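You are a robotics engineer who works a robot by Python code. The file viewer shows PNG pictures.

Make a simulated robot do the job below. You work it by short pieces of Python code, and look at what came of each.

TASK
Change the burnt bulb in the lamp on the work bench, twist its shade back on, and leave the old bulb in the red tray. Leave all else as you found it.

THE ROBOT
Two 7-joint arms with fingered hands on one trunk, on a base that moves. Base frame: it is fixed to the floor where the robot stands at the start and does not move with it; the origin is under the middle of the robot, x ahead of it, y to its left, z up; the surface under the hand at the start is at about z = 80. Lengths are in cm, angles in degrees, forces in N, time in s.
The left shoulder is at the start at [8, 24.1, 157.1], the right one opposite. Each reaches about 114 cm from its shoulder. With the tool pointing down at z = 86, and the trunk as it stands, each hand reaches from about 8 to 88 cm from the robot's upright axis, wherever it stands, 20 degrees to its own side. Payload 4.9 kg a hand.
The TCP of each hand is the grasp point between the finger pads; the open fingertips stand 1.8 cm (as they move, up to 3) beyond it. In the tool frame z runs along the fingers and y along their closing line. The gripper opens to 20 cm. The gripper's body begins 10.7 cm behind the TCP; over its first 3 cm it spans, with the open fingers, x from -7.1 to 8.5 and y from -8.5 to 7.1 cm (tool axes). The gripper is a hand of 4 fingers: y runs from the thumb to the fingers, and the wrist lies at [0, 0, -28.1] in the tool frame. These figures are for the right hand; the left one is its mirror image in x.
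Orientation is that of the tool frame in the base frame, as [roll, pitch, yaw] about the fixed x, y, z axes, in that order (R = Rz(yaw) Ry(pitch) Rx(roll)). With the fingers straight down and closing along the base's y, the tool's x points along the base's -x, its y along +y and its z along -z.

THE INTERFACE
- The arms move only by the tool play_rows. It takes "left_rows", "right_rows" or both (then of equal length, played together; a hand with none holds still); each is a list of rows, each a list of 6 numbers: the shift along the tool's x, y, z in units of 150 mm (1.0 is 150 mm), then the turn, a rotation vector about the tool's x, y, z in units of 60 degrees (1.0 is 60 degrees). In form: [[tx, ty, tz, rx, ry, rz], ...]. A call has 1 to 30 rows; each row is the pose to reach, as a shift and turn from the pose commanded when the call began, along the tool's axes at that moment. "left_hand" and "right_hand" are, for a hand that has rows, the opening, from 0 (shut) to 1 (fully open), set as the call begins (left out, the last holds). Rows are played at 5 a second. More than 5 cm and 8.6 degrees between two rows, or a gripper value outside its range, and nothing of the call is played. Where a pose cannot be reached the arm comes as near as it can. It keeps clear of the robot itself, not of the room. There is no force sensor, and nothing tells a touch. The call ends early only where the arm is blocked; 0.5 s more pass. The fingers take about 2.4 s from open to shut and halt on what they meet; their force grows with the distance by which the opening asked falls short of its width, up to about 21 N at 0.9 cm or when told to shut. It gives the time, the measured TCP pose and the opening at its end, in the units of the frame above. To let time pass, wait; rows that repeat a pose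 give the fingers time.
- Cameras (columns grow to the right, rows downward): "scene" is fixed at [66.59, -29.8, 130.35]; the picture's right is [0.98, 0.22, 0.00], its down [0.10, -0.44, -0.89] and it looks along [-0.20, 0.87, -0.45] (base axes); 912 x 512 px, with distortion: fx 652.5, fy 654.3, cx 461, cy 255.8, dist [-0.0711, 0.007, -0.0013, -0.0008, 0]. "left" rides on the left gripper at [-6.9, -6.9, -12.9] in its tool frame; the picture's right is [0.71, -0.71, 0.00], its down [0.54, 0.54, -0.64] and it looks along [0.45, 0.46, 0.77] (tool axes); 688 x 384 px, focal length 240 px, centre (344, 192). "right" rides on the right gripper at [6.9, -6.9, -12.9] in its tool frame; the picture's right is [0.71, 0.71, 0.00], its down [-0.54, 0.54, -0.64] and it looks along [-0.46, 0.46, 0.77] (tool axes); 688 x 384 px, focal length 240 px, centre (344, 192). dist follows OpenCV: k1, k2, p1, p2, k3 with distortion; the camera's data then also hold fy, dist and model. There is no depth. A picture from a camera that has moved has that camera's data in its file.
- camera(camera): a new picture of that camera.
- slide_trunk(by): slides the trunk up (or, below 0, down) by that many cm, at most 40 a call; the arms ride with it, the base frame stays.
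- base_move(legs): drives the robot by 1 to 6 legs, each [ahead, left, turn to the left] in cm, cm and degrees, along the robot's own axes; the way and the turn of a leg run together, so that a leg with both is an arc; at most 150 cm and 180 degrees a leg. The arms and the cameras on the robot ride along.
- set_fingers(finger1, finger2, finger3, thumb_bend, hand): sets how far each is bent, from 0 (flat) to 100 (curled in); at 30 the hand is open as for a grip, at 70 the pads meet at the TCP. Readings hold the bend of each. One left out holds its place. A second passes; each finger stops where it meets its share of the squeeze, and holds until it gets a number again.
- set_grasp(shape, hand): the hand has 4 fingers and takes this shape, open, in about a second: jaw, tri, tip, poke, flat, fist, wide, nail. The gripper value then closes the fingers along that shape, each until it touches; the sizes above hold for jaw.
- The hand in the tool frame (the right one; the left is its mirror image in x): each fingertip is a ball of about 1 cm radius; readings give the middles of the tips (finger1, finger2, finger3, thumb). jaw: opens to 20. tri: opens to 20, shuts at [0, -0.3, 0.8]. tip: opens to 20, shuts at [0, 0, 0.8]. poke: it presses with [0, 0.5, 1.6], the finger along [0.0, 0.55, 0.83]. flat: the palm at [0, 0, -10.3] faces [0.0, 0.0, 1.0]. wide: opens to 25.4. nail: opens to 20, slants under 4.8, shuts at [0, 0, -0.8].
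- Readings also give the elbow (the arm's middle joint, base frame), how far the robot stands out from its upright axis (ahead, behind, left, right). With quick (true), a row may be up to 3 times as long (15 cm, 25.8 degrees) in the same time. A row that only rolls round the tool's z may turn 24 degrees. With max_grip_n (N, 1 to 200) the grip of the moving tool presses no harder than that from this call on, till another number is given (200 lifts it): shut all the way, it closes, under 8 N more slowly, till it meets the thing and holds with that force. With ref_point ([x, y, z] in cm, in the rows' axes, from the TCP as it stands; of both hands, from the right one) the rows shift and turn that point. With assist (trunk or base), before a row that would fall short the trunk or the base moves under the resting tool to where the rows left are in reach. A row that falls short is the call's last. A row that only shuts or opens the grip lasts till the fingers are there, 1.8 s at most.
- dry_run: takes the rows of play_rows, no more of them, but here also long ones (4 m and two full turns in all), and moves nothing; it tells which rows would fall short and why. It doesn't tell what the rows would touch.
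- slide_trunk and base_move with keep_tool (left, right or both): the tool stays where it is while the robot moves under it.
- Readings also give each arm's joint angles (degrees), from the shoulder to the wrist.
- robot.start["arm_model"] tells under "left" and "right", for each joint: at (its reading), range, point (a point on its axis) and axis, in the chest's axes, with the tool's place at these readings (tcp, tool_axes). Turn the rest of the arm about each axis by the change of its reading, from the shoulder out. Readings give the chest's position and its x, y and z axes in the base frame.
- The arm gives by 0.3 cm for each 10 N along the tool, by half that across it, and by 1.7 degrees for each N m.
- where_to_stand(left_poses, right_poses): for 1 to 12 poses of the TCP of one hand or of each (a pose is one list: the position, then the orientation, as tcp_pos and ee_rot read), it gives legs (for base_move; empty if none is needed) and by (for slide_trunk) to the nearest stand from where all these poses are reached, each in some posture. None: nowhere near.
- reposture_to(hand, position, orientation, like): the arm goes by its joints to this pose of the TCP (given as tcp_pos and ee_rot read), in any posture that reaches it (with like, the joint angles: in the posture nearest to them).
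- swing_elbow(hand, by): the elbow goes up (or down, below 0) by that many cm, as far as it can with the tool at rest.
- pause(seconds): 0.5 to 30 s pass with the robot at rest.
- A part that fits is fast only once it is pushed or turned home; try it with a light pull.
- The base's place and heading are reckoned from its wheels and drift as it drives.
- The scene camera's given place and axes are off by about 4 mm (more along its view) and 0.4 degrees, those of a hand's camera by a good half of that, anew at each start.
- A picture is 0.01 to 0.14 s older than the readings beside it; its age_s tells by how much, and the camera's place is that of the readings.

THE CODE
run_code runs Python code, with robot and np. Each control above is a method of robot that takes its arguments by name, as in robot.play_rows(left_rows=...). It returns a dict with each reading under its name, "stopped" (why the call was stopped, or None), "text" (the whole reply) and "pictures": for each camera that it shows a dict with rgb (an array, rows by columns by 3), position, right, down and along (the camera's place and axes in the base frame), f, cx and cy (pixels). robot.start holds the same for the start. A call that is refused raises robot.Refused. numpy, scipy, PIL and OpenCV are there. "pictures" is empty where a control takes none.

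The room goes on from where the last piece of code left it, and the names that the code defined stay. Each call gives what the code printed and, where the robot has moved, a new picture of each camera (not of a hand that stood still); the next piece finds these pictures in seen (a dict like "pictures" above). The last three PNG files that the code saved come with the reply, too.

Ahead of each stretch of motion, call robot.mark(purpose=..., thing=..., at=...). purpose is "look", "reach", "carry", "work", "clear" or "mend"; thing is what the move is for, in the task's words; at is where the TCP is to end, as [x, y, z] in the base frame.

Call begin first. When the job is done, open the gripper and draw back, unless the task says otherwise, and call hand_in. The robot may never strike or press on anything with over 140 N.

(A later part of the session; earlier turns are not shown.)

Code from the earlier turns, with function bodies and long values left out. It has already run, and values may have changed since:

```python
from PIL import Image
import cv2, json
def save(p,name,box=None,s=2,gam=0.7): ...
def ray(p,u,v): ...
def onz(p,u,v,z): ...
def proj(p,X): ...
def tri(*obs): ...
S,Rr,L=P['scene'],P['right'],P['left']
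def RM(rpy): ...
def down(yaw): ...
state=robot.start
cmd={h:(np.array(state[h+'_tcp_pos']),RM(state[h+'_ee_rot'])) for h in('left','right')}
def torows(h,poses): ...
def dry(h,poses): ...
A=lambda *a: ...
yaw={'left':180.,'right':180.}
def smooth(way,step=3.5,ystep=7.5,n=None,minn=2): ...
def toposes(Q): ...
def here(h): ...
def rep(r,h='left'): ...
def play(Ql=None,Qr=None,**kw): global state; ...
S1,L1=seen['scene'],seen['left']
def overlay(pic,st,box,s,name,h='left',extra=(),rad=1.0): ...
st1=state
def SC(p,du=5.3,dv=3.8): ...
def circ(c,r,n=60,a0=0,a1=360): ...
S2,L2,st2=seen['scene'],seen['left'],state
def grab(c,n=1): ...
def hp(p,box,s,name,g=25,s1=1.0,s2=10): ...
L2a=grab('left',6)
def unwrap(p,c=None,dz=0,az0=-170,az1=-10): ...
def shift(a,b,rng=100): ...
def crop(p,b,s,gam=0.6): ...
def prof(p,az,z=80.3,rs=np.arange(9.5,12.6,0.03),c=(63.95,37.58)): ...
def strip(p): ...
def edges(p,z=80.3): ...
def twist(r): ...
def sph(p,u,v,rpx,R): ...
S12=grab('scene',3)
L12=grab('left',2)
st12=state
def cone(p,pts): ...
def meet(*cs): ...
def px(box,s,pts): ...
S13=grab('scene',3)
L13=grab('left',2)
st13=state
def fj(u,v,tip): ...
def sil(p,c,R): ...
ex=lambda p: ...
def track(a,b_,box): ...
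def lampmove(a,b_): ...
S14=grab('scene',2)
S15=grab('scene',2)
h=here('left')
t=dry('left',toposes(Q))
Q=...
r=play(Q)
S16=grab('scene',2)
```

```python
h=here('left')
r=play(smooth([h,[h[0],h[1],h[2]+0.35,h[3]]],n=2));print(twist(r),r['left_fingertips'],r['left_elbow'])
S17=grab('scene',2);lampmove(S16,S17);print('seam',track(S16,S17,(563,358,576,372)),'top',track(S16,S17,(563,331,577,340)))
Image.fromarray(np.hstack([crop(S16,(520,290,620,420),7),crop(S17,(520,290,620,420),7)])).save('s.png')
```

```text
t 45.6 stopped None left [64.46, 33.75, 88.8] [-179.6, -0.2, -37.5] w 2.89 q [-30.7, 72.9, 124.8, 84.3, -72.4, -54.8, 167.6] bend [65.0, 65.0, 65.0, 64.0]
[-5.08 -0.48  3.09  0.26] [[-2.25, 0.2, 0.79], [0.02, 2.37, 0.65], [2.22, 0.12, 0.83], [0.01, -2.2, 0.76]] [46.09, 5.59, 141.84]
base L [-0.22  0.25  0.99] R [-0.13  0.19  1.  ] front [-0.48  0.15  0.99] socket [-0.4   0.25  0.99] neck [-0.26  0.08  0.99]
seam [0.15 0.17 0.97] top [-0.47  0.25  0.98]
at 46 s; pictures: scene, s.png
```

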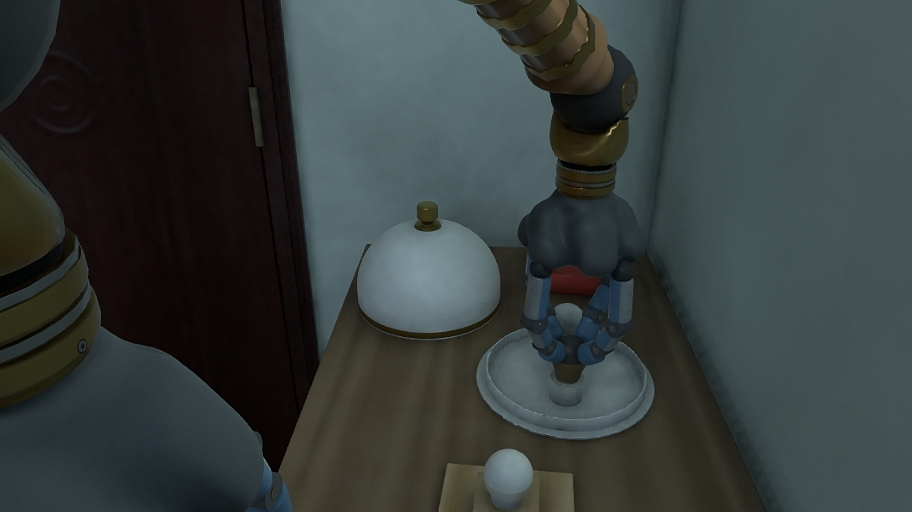

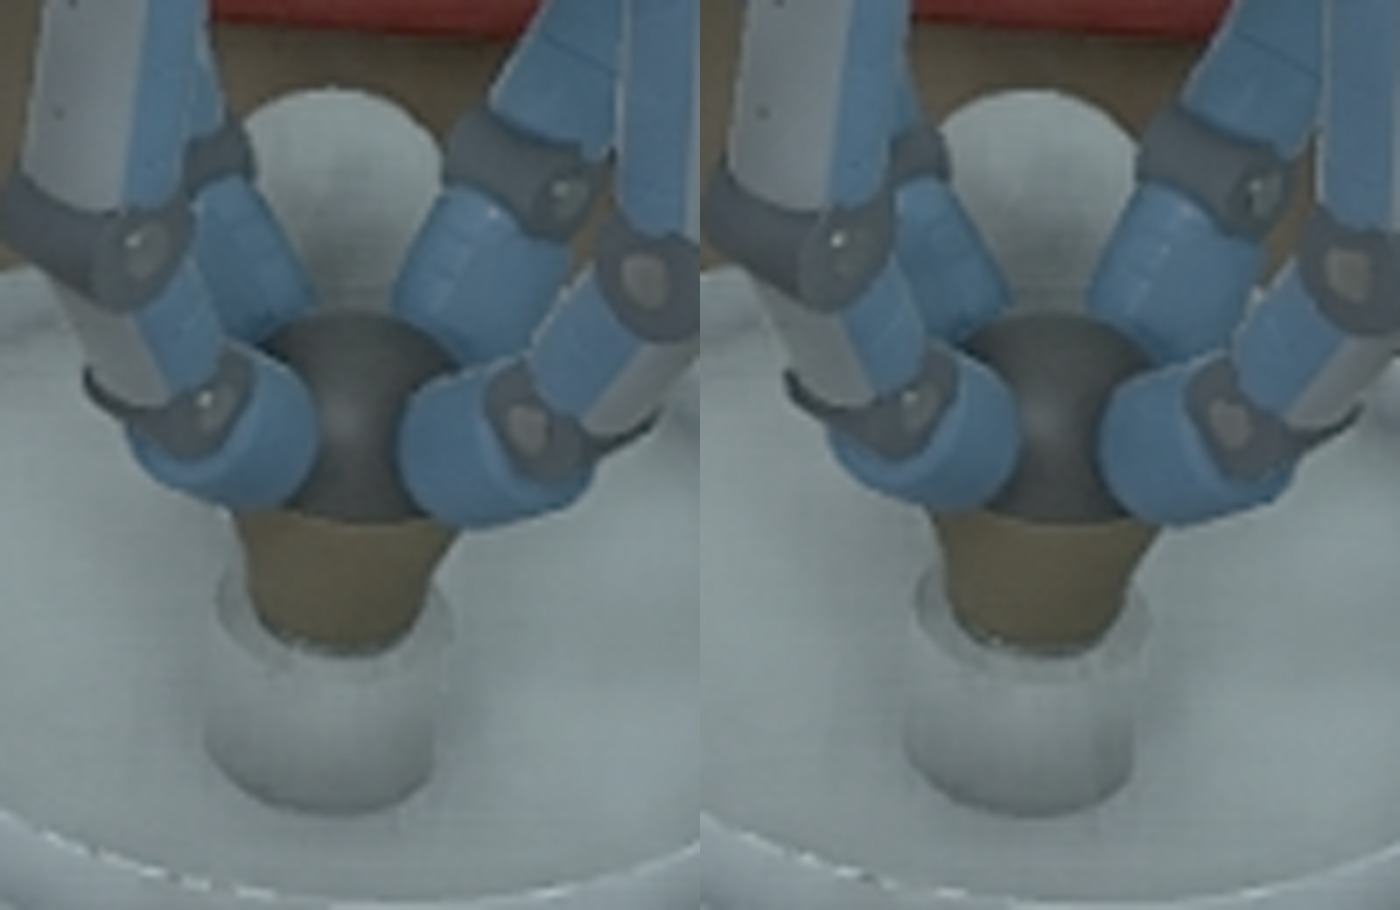

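```python
def rewind(y1,z1,xy=(64.57,33.68),lift=0.4,op=0.23,ystep=20):
    h=here('left');zt=max(h[2],z1)+lift;d=y1-h[3]
    Q=smooth([h,[xy[0],xy[1],zt,h[3]+0.08*d],[xy[0],xy[1],zt,h[3]+0.85*d],[xy[0],xy[1],z1,y1]],ystep=ystep)
    return Q
Q=rewind(-37.6,87.9,lift=0.1)
print(len(Q),np.abs(np.diff(Q[:,3])).max());print(dry('left',toposes(Q)))
```

```text
19 20.00000000000003
left hand would fall short: row 10, 11, 12, 13, 14, 15, 16, 17, 18 (row 10: joint 7 at its end (1 is at the shoulder); short by 0.0 cm and 162.0 degrees; another posture of the arm reaches the last pose; with assist the robot looks for a place from which the rows are in reach)
left fingertips at the last pose, as now bent (base frame): [[62.8, 34.9, 87.4], [63.1, 31.8, 87.5], [66.3, 32.2, 87.4], [65.9, 35.4, 87.5]]
at 46 s; pictures: scene
```

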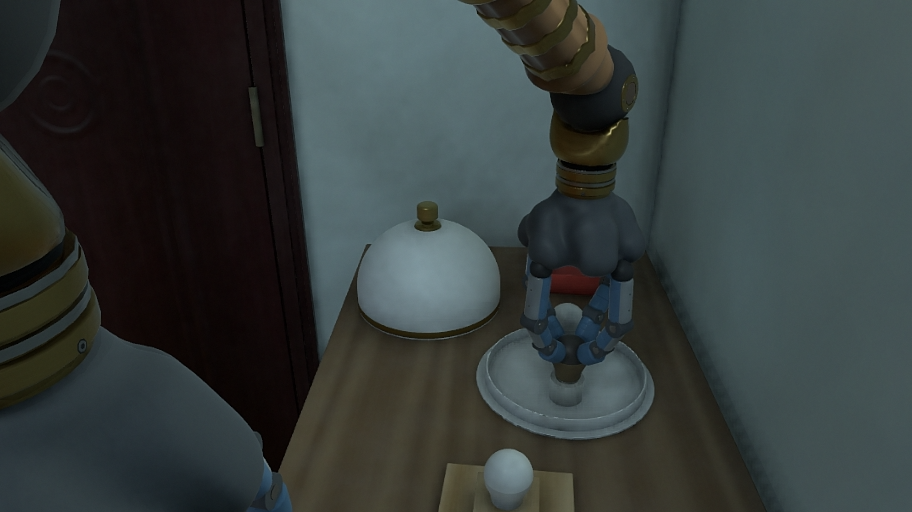

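```python
def qrows(h,Q):
    p0,R0=cmd[h]
    return [list(R0.inv().apply(q[:3]-p0)/15)+[0,0,-(q[3]-yaw[h])/60] for q in Q]
def dryq(Q,h='left'): return robot.dry_run(**{h+'_rows':qrows(h,Q)})['text'].split('\n')[0]
def play(Q,**kw):
    global state
    r=robot.play_rows(left_rows=qrows('left',Q),**kw);state=r
    cmd['left']=toposes(Q)[-1];yaw['left']=float(Q[-1][3]);rep(r)
    if r['stopped'] or 'short' in r['text']: print(r['text'])
    return r
t=dryq(Q);print(t)
if t.startswith('every'):
    robot.mark(purpose='work',thing='burnt bulb',at=[64.55,33.7,88.35])
    r=play(np.array([here('left')]),left_hand=0.23)
    r=play(Q)
    S18=grab('scene',2);lampmove(S13,S18)
    Image.fromarray(np.hstack([crop(S12,(520,290,620,420),7),crop(S18,(520,290,620,420),7)])).save('s.png')
```

```text
every row is in reach
t 47.1 stopped None left [64.45, 33.62, 89.01] [-179.6, -0.2, -37.5] w 4.53 q [-30.8, 73.0, 124.7, 84.3, -72.6, -54.9, 167.8] bend [61.0, 61.0, 61.0, 61.0]
Traceback (most recent call last):
  File "code30", line 16, in <module>
    r=play(Q)
  File "code30", line 8, in play
    r=robot.play_rows(left_rows=qrows('left',Q),**kw);state=r
Refused: row 17 steps farther than a row can; nothing moved
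at 47 s; pictures: scene, left
```

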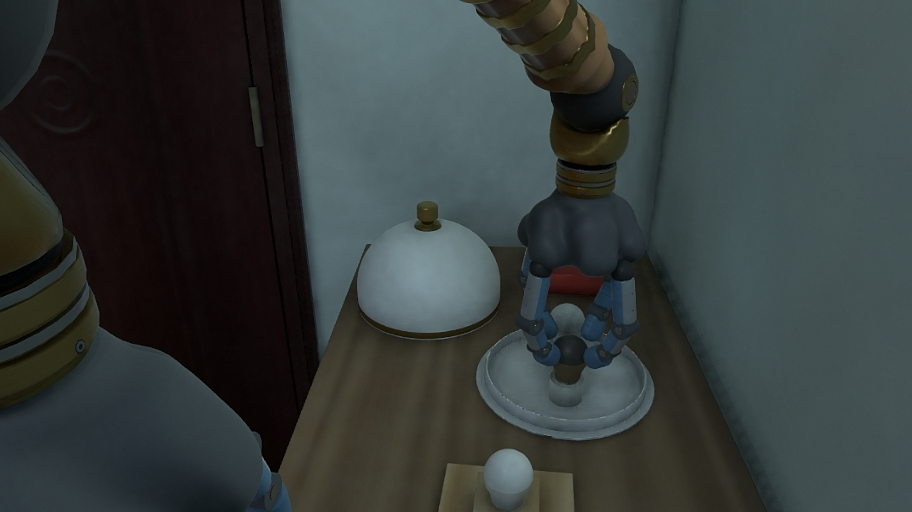

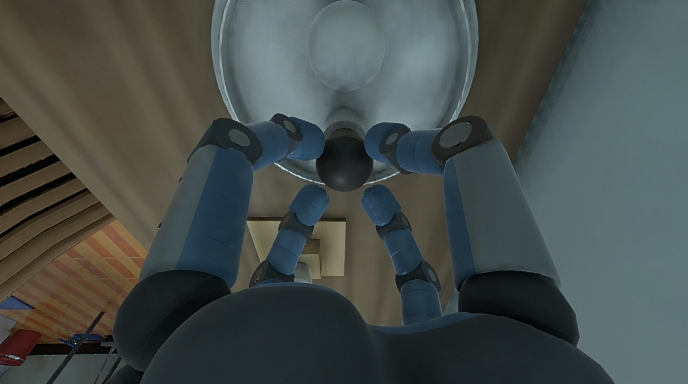

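```python
def rewind(y1,z1,xy=(64.57,33.68),lift=0.0):
    h=np.array(here('left'));s=np.sign(y1-h[3]);zt=h[2]+lift
    Q=[[xy[0],xy[1],zt,h[3]+s*7]]
    a,b_=h[3]+s*7,y1-s*11;n=int(np.ceil(abs(b_-a)/21))
    Q+=[[xy[0],xy[1],zt,y] for y in np.linspace(a,b_,n+1)[1:]]
    Q+=[[xy[0],xy[1],(zt+z1)/2,y1-s*3],[xy[0],xy[1],z1,y1]]
    return np.array(Q)
Q=rewind(-37.6,87.9);t=dryq(Q);print(len(Q),t)
if t.startswith('every'):
    r=play(Q)
    S18=grab('scene',2);lampmove(S13,S18)
    Image.fromarray(np.hstack([crop(S12,(520,290,620,420),7),crop(S18,(520,290,620,420),7)])).save('s.png')
    if np.linalg.norm(np.array(r['left_tcp_pos'])-[64.5,33.7,88.35])<0.3:
        r=play(np.array([here('left')]),left_hand=0.0,max_grip_n=14);print(r['left_fingertips'])
```

```text
20 every row is in reach
t 51.5 stopped None left [64.59, 33.75, 88.13] [180.0, 0.2, -37.9] w 4.56 q [-34.7, 24.7, 63.2, 82.9, -22.1, -94.2, -155.9] bend [61.0, 61.0, 61.0, 61.0]
base L [-0.44  0.61  0.98] R [-0.17  0.85  0.99] front [-0.45  0.92  0.98] socket [-0.49  0.67  0.98] neck [-0.28 -0.51  0.93]
t 52.8 stopped None left [64.59, 33.78, 88.13] [-179.9, 0.1, -37.8] w 3.45 q [-34.7, 24.7, 63.3, 83.0, -22.0, -94.2, -155.8] bend [64.0, 64.0, 64.0, 63.0]
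[[-2.47, 0.0, 0.85], [0.03, 2.62, 0.71], [2.63, 0.1, 0.77], [-0.05, -2.37, 0.63]]
at 53 s; pictures: scene, left, s.png
```

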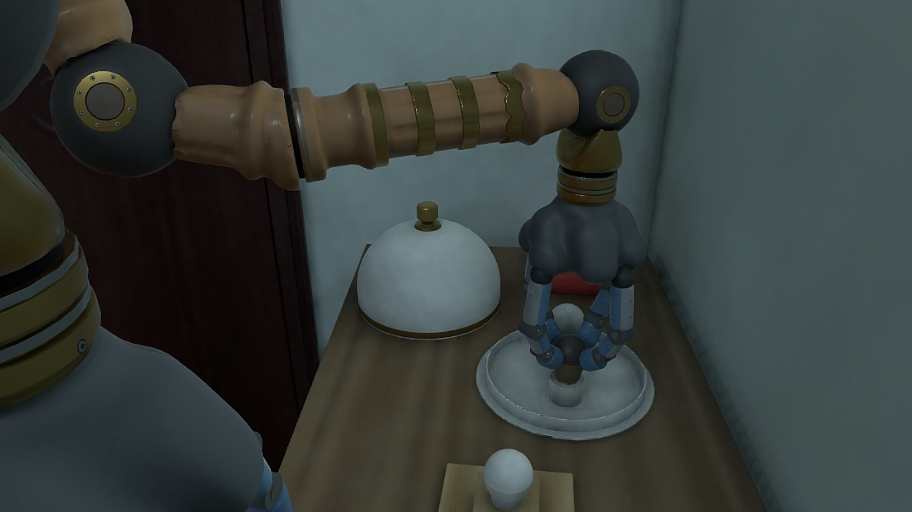

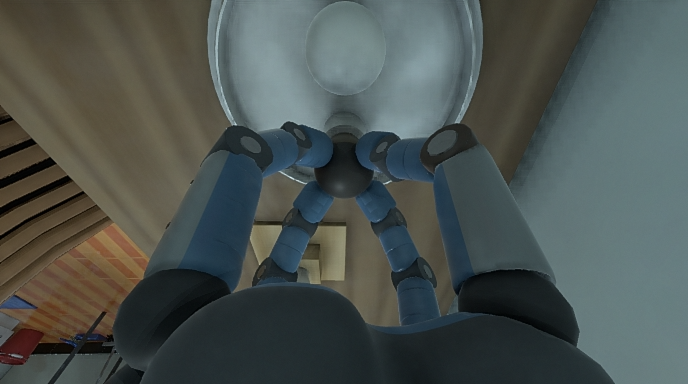

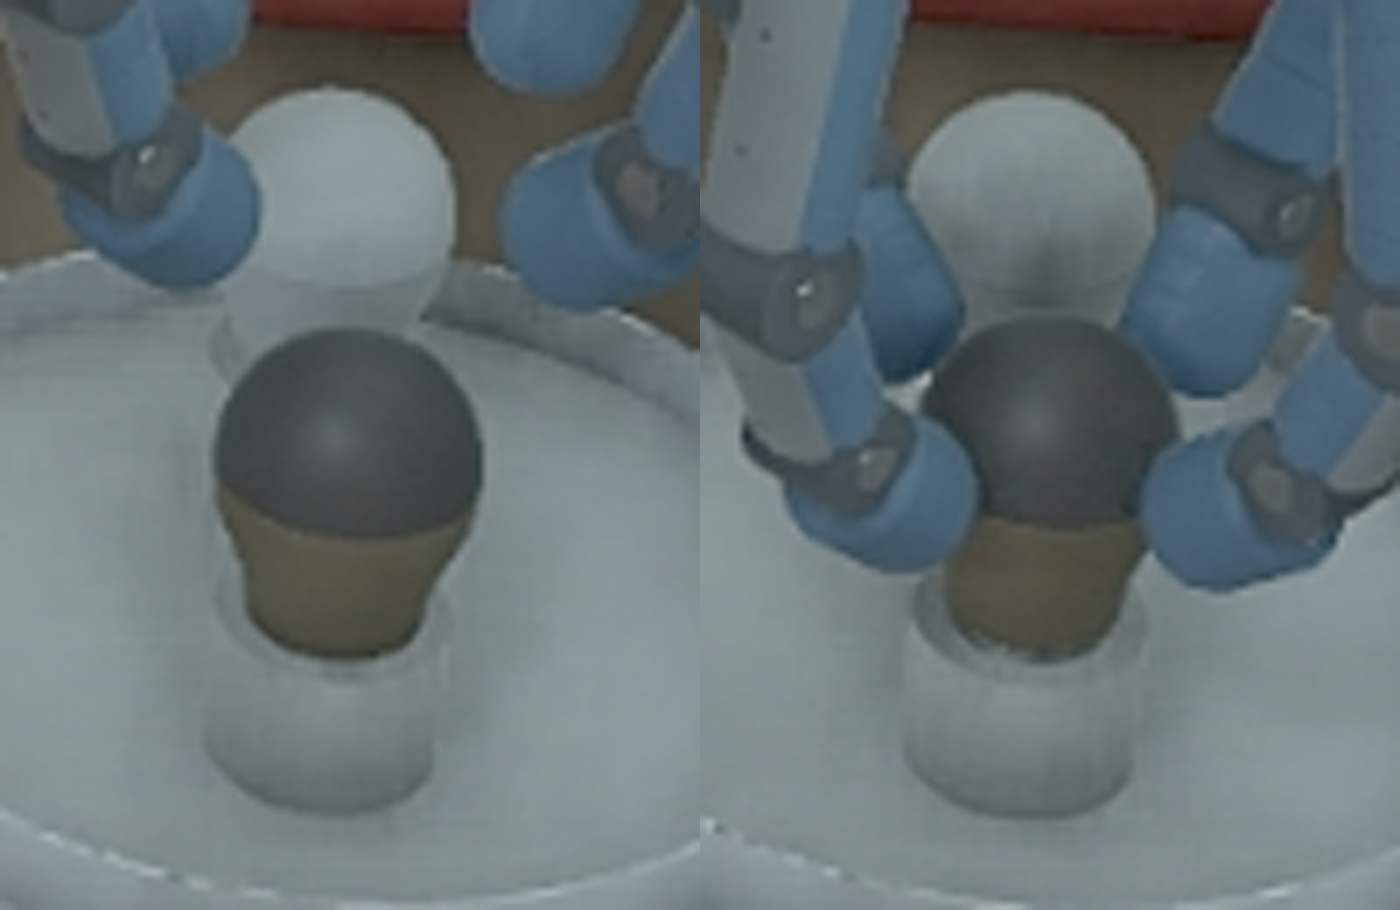

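```python
h=here('left')
Q=smooth([h,[64.52,33.58,h[2]+0.05,20],[64.52,33.55,h[2]+0.4,322.4]],ystep=18)
t=dryq(Q);print(len(Q),t)
r=play(Q);print(twist(r),r['left_fingertips'])
S19=grab('scene',2);lampmove(S18,S19)
Image.fromarray(np.hstack([crop(S18,(520,290,620,420),7),crop(S19,(520,290,620,420),7)])).save('s.png')
```

```text
21 every row is in reach
t 57.4 stopped None left [64.62, 33.56, 88.63] [-179.5, 0.2, -37.4] w 3.39 q [-30.9, 72.8, 124.8, 84.1, -72.8, -54.5, 168.5] bend [64.0, 64.0, 64.0, 63.0]
[ 0.    0.22 -0.23  0.23] [[-2.47, 0.0, 0.85], [-0.01, 2.57, 0.63], [2.5, -0.01, 0.8], [0.01, -2.48, 0.7]]
base L [0.18 0.17 0.99] R [0.23 0.01 0.99] front [-0.07  0.2   0.98] socket [0.12 0.14 0.98] neck [0.24 0.51 0.87]
at 57 s; pictures: scene, left, s.png
```

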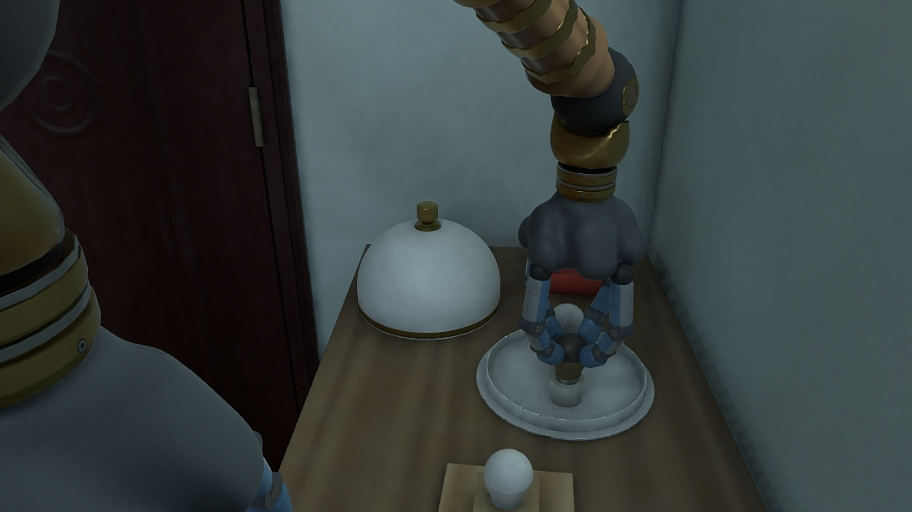

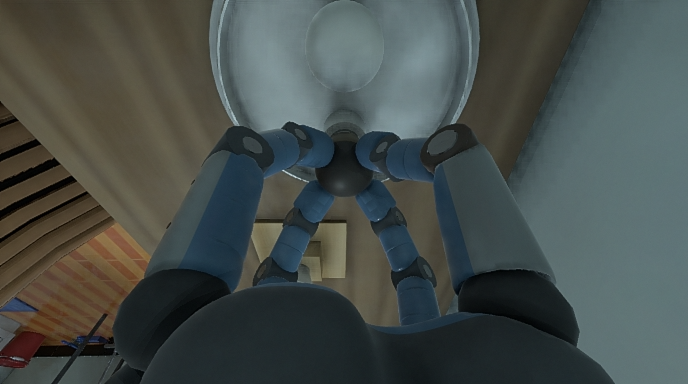

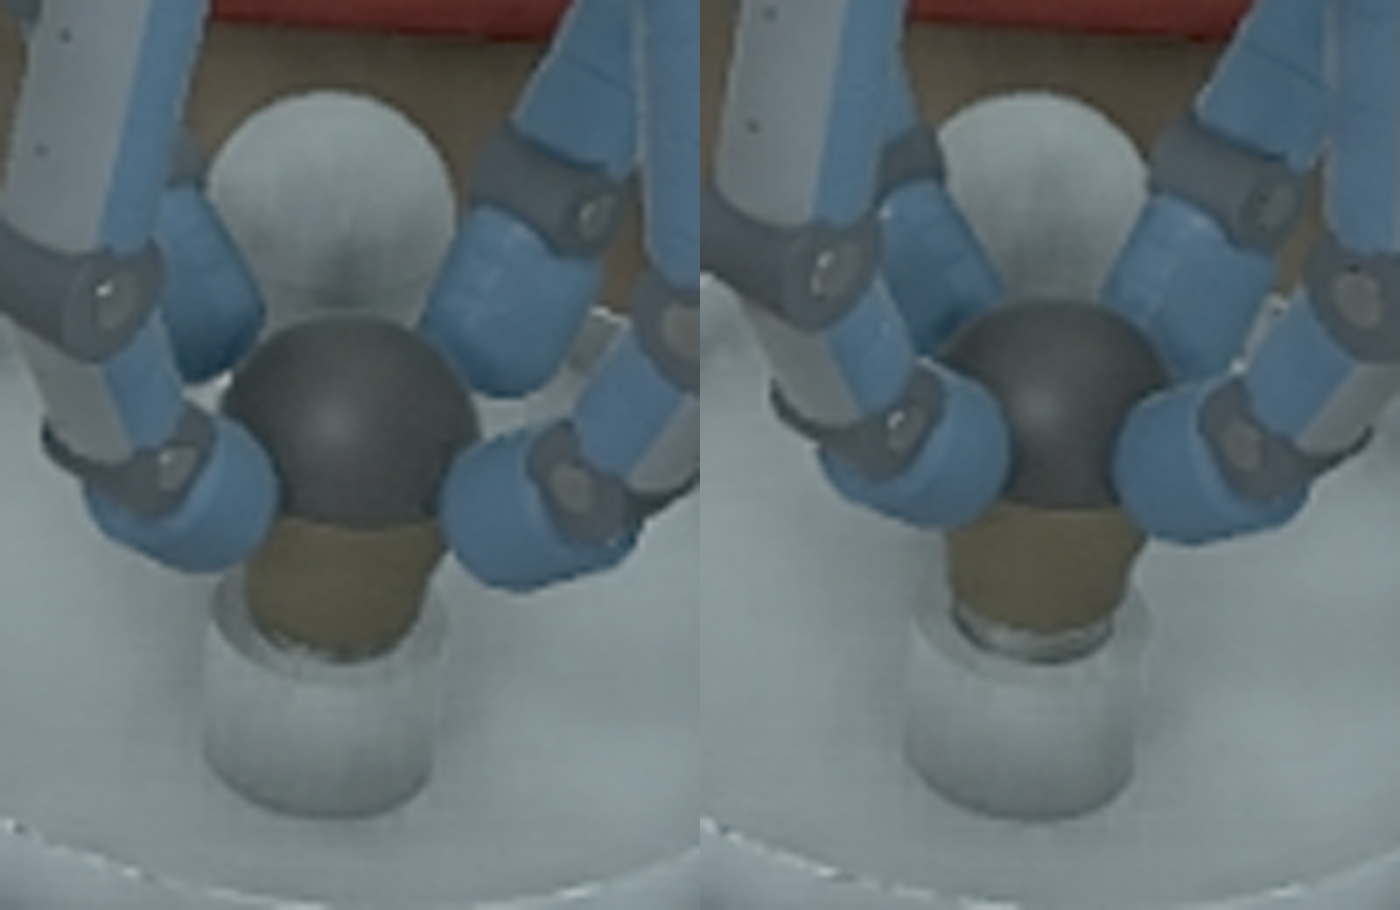

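```python
h=here('left')
r=play(smooth([h,[h[0],h[1],h[2]+0.35,h[3]]],n=2));print(twist(r))
S20=grab('scene',2);lampmove(S19,S20);print('seam',track(S19,S20,(565,357,577,369)),'top',track(S19,S20,(564,329,577,338)))
Image.fromarray(np.hstack([crop(S19,(520,290,620,420),7),crop(S20,(520,290,620,420),7)])).save('s.png')
```

```text
t 57.8 stopped None left [64.59, 33.55, 88.66] [-179.6, 0.2, -37.5] w 3.39 q [-30.9, 72.8, 124.8, 84.2, -72.8, -54.7, 168.3] bend [64.0, 64.0, 64.0, 63.0]
[ 0.    0.22 -0.23 -0.24]
base L [-0.1  -0.04  0.99] R [-0.08  0.02  1.  ] front [-0.21  0.09  0.99] socket [-0.09  0.08  0.98] neck [-0.12  0.05  0.99]
seam [0.14 0.1  0.99] top [-0.38  0.02  0.99]
at 58 s; pictures: scene, s.png
```

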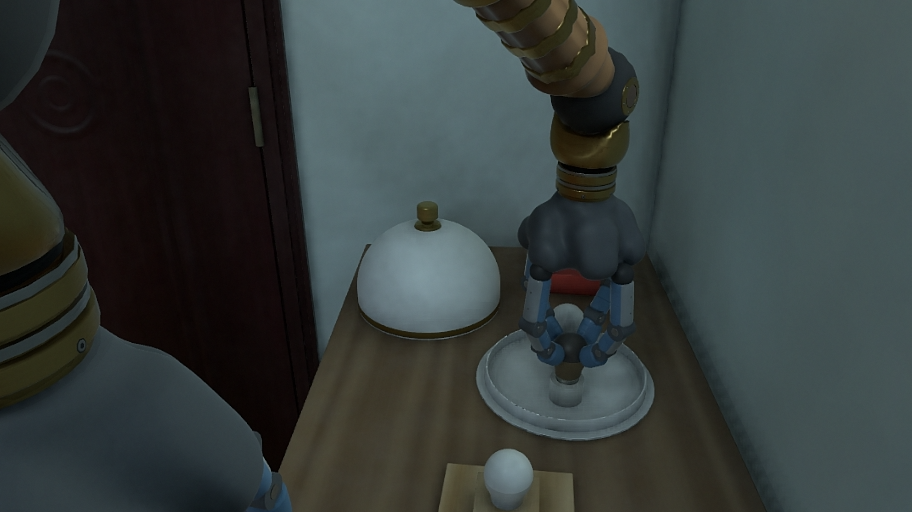

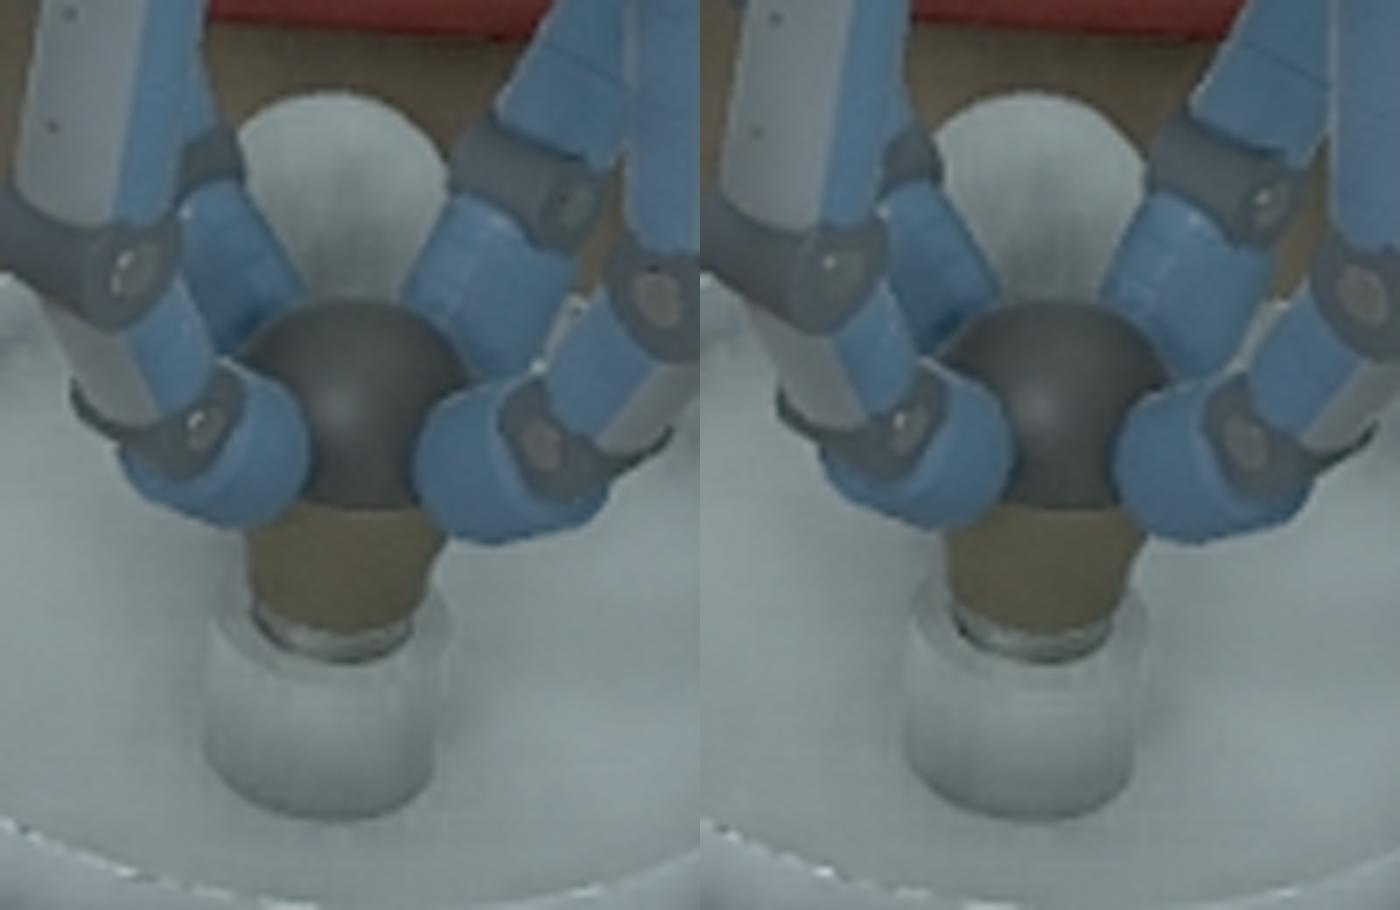

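```python
def tcp_from_cam(p):
    Rc=np.array([p['right'],p['down'],p['along']]).T
    return np.array(p['position'])-Rc@CAMOFF
Rc=np.array([L13['right'],L13['down'],L13['along']]).T
CAMOFF=Rc.T@(np.array(L13['position'])-np.array(st13['left_tcp_pos']))
L20=grab('left',2);print(tcp_from_cam(L20),here('left'))
print(robot.camera(camera='left')['text'])
save(L20,'l.png',(290,90,400,220),9,0.6)
```

```text
[64.46 33.58 88.94] [np.float64(64.52), np.float64(33.550000000000004), np.float64(88.65), 322.4]
taken
at 58 s; pictures: l.png
```

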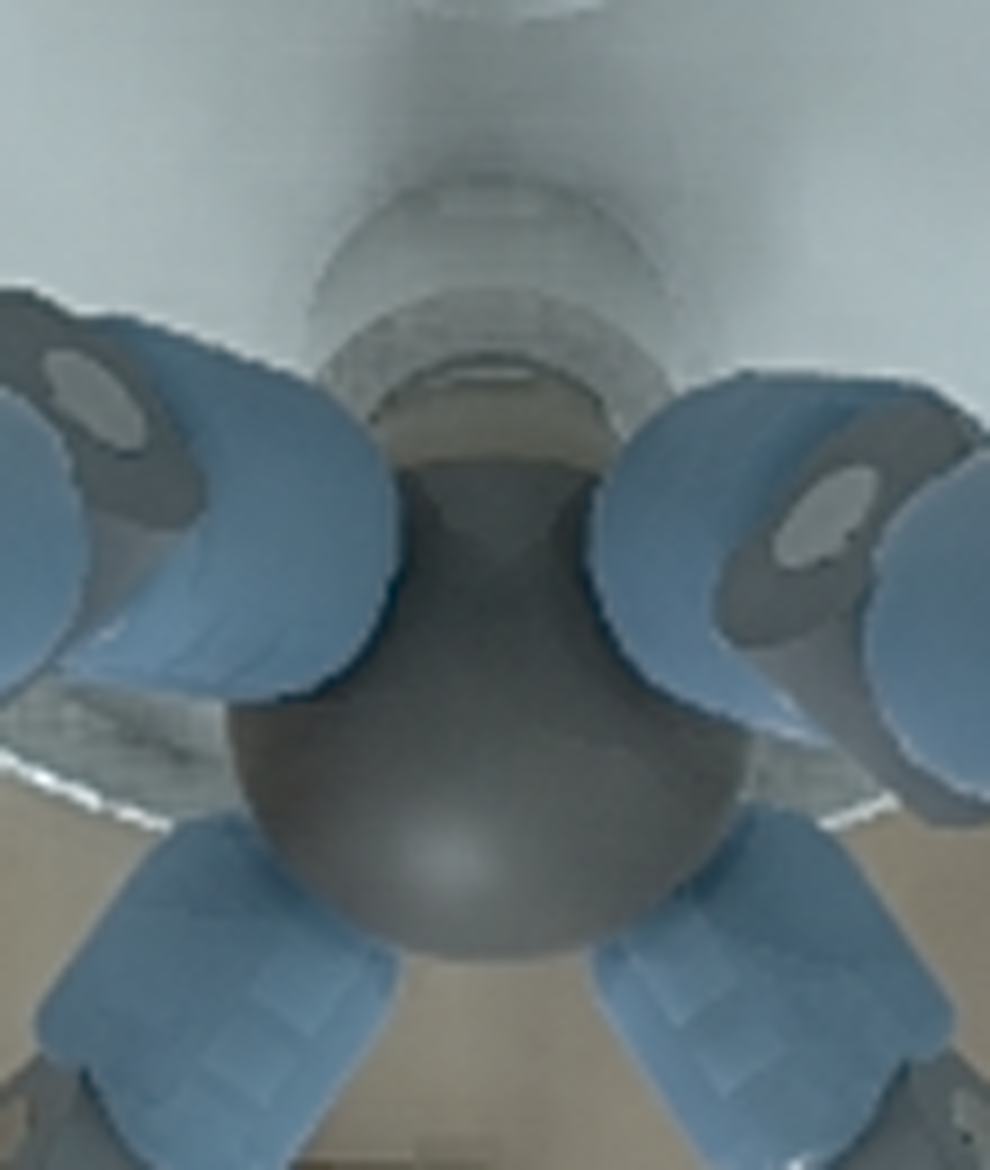

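```python
S20=grab('scene',3);lampmove(S19,S20);print('seam',track(S19,S20,(565,357,577,369)),'top',track(S19,S20,(564,329,577,338)),'good',track(S19,S20,(558,299,578,310)))
Image.fromarray(np.hstack([crop(S19,(520,290,620,445),7),crop(S20,(520,290,620,445),7)])).save('s.png')
```

```text
base L [-0.11 -0.06  0.99] R [-0.09  0.05  1.  ] front [-0.21  0.08  0.99] socket [-0.11  0.07  0.98] neck [-0.12  0.04  0.99]
seam [0.11 0.11 0.99] top [-0.42  0.02  0.99] good [-0.03  0.07  1.  ]
at 58 s; pictures: s.png
```

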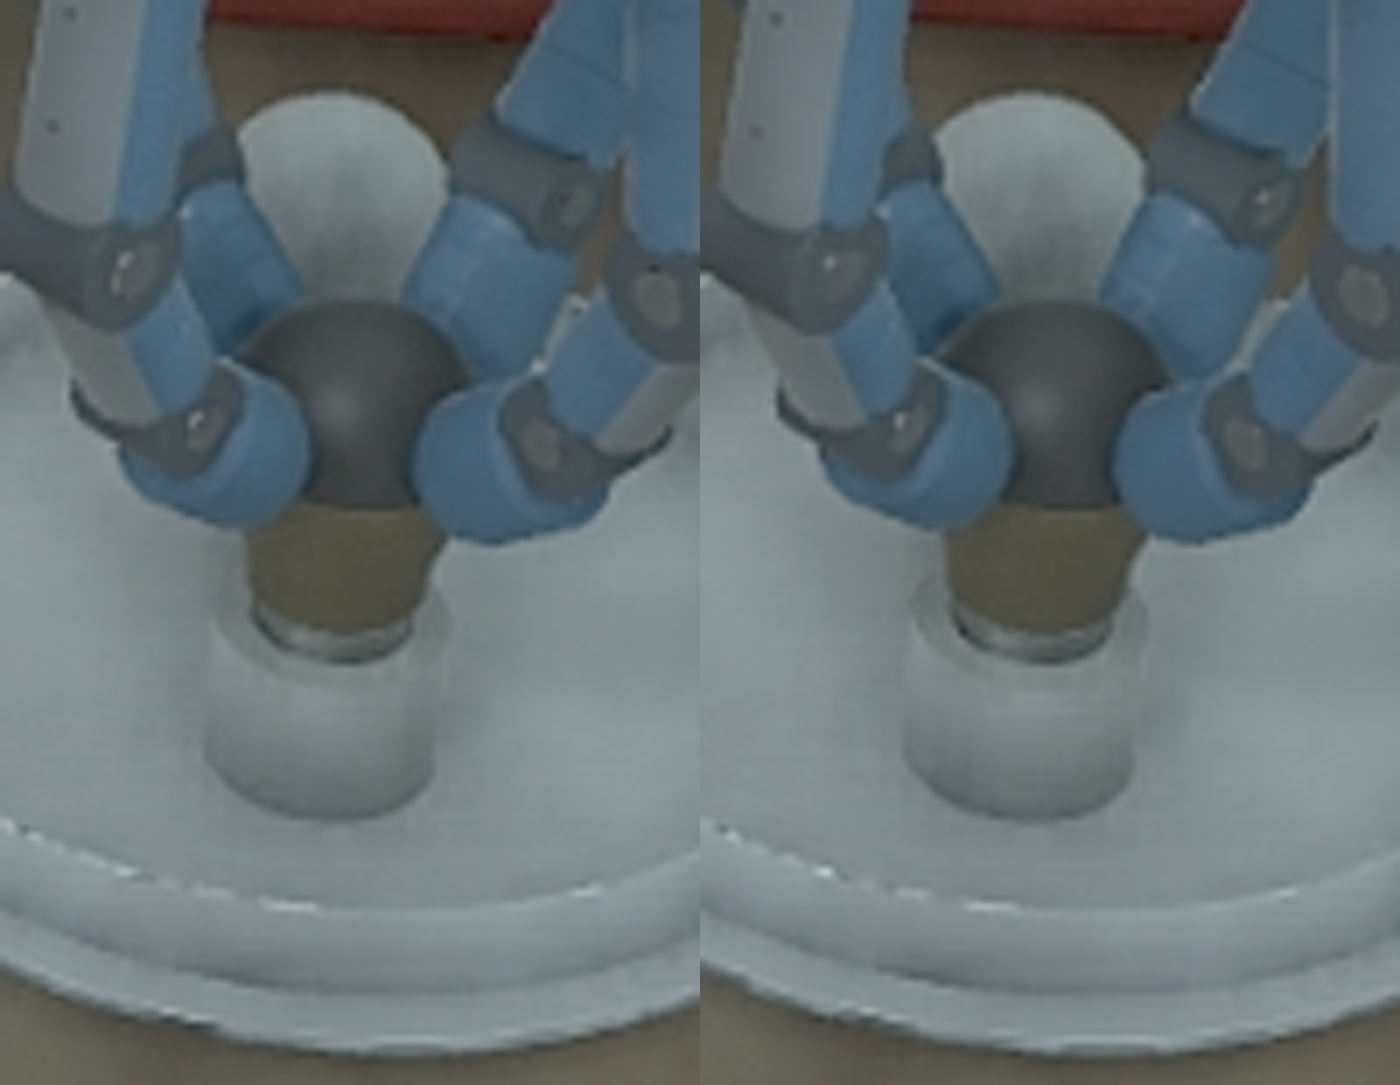

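```python
for n,(pp,ss) in dict(start=(L,robot.start),L1=(L1,st1),L2=(L2a,st2),L12=(L12,st12),L13=(L13,st13),L20=(L20,state)).items():
    print(n,RM(ss['left_ee_rot']).inv().apply(np.array(pp['position'])-ss['left_tcp_pos']),tcp_from_cam(pp),ss['left_tcp_pos'],pp['age_s'])
print(tcp_from_cam(grab('left')))
```

```text
start [ -6.84  -6.91 -13.07] [42.95 50.66 97.48] [42.98, 50.68, 97.13] 0.122
L1 [ -7.06  -6.94 -12.84] [ 64.23  37.22 103.42] [64.37, 37.29, 103.28] 0.112
L2 [ -7.07  -6.95 -13.01] [63.74 37.47 96.  ] [63.9, 37.57, 95.69] 0.122
L12 [ -6.89  -6.96 -12.88] [64.29 33.78 93.86] [64.29, 33.73, 93.7] 0.115
L13 [ -6.87  -6.89 -12.72] [64.49 33.7  88.36] [64.49, 33.7, 88.36] 0.126
L20 [ -7.02  -6.84 -12.99] [64.46 33.58 88.94] [64.59, 33.55, 88.66] 0.121
[64.46 33.58 88.94]
at 58 s; pictures: none, as the robot has not moved
```

```python
h=here('left')
r=play(np.array([[h[0],h[1],h[2]-0.2,h[3]]]),left_hand=0.23)
Q=rewind(-37.6,88.15,xy=(64.5,33.52),lift=0.3);t=dryq(Q);print(len(Q),t)
r=play(Q)
S21=grab('scene',2);lampmove(S19,S21)
r=play(np.array([here('left')]),left_hand=0.0,max_grip_n=14);print(r['left_fingertips'])
h=here('left')
Q=smooth([h,[64.47,33.53,h[2]+0.22,142.4]],ystep=18)
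r=play(Q);print(twist(r),r['left_fingertips'])
S22=grab('scene',2);lampmove(S21,S22)
Image.fromarray(np.hstack([crop(S21,(520,290,620,420),7),crop(S22,(520,290,620,420),7)])).save('s.png')
```

```text
t 58.5 stopped None left [64.5, 33.56, 88.75] [-179.6, 0.1, -37.6] w 3.67 q [-30.9, 72.8, 124.7, 84.2, -72.8, -54.8, 168.2] bend [63.0, 63.0, 63.0, 63.0]
20 every row is in reach
t 63.0 stopped None left [64.59, 33.62, 88.33] [180.0, -0.1, -37.4] w 4.65 q [-35.2, 24.8, 64.0, 83.5, -22.0, -94.3, -155.9] bend [61.0, 61.0, 61.0, 61.0]
base L [-0.28  0.24  0.99] R [-0.2   0.2   0.99] front [-0.71  0.19  0.99] socket [-0.19  0.16  0.98] neck [-0.19  0.15  0.98]
t 64.5 stopped None left [64.52, 33.67, 88.33] [-179.9, 0.1, -37.6] w 3.49 q [-35.2, 24.9, 63.9, 83.4, -22.2, -94.4, -155.8] bend [64.0, 63.0, 63.0, 63.0]
[[-2.59, 0.01, 0.72], [0.01, 2.66, 0.85], [2.58, 0.04, 0.78], [0.05, -2.61, 0.81]]
t 67.2 stopped None left [64.54, 33.49, 88.59] [179.7, 0.0, 142.6] w 3.5 q [-40.7, 52.5, 102.7, 83.8, -52.6, -75.8, 0.5] bend [64.0, 64.0, 64.0, 63.0]
[-0.22 -0.66  0.44  0.92] [[-2.59, 0.01, 0.72], [0.03, 2.6, 0.77], [2.63, 0.02, 0.73], [0.04, -2.48, 0.76]]
base L [0.05 0.   1.  ] R [ 0.03 -0.06  1.  ] front [-0.02 -0.01  1.  ] socket [-0.05 -0.03  0.99] neck [ 0.2  -0.3   0.91]
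at 67 s; pictures: scene, left, s.png
```

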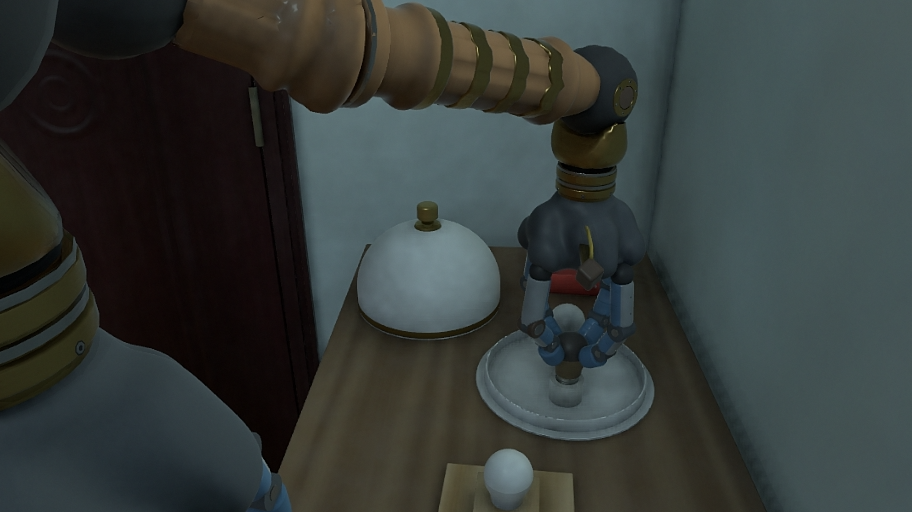

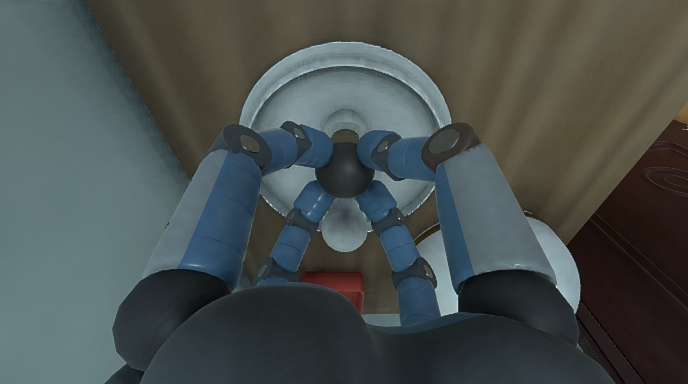

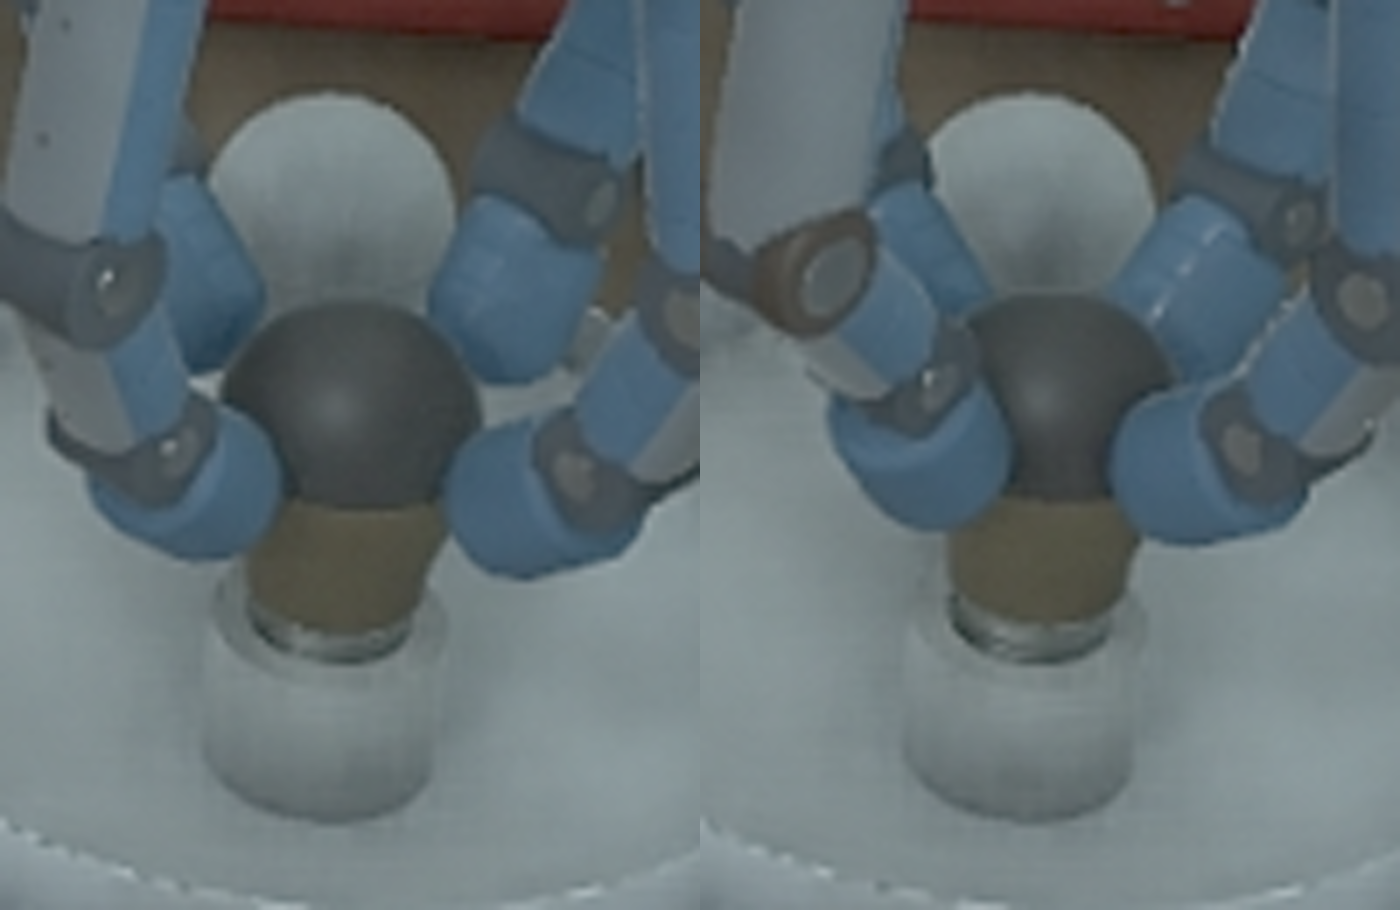

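```python
h=here('left')
Q=smooth([h,[64.47,33.53,h[2]+0.5,322.4]],ystep=18)
r=play(Q);print(twist(r),r['left_fingertips'])
S23=grab('scene',2);lampmove(S22,S23);print('seam',track(S22,S23,(566,356,577,368)))
Image.fromarray(np.hstack([crop(S22,(520,290,620,445),7),crop(S23,(520,290,620,445),7)])).save('s.png')
```

```text
t 69.8 stopped None left [64.51, 33.53, 89.16] [-179.5, -0.1, -37.5] w 3.5 q [-31.0, 73.5, 125.1, 85.0, -72.9, -54.5, 167.7] bend [64.0, 64.0, 64.0, 63.0]
[-0.47 -1.28  0.44  0.92] [[-2.44, 0.02, 0.75], [0.06, 2.68, 0.67], [2.63, 0.02, 0.73], [0.04, -2.48, 0.76]]
base L [-0.06 -0.03  1.  ] R [-0.01 -0.02  1.  ] front [ 0.01 -0.03  1.  ] socket [-0.09  0.    0.99] neck [0.14 0.16 0.78]
seam [-2.16 -3.83  0.95]
at 70 s; pictures: scene, left, s.png
```

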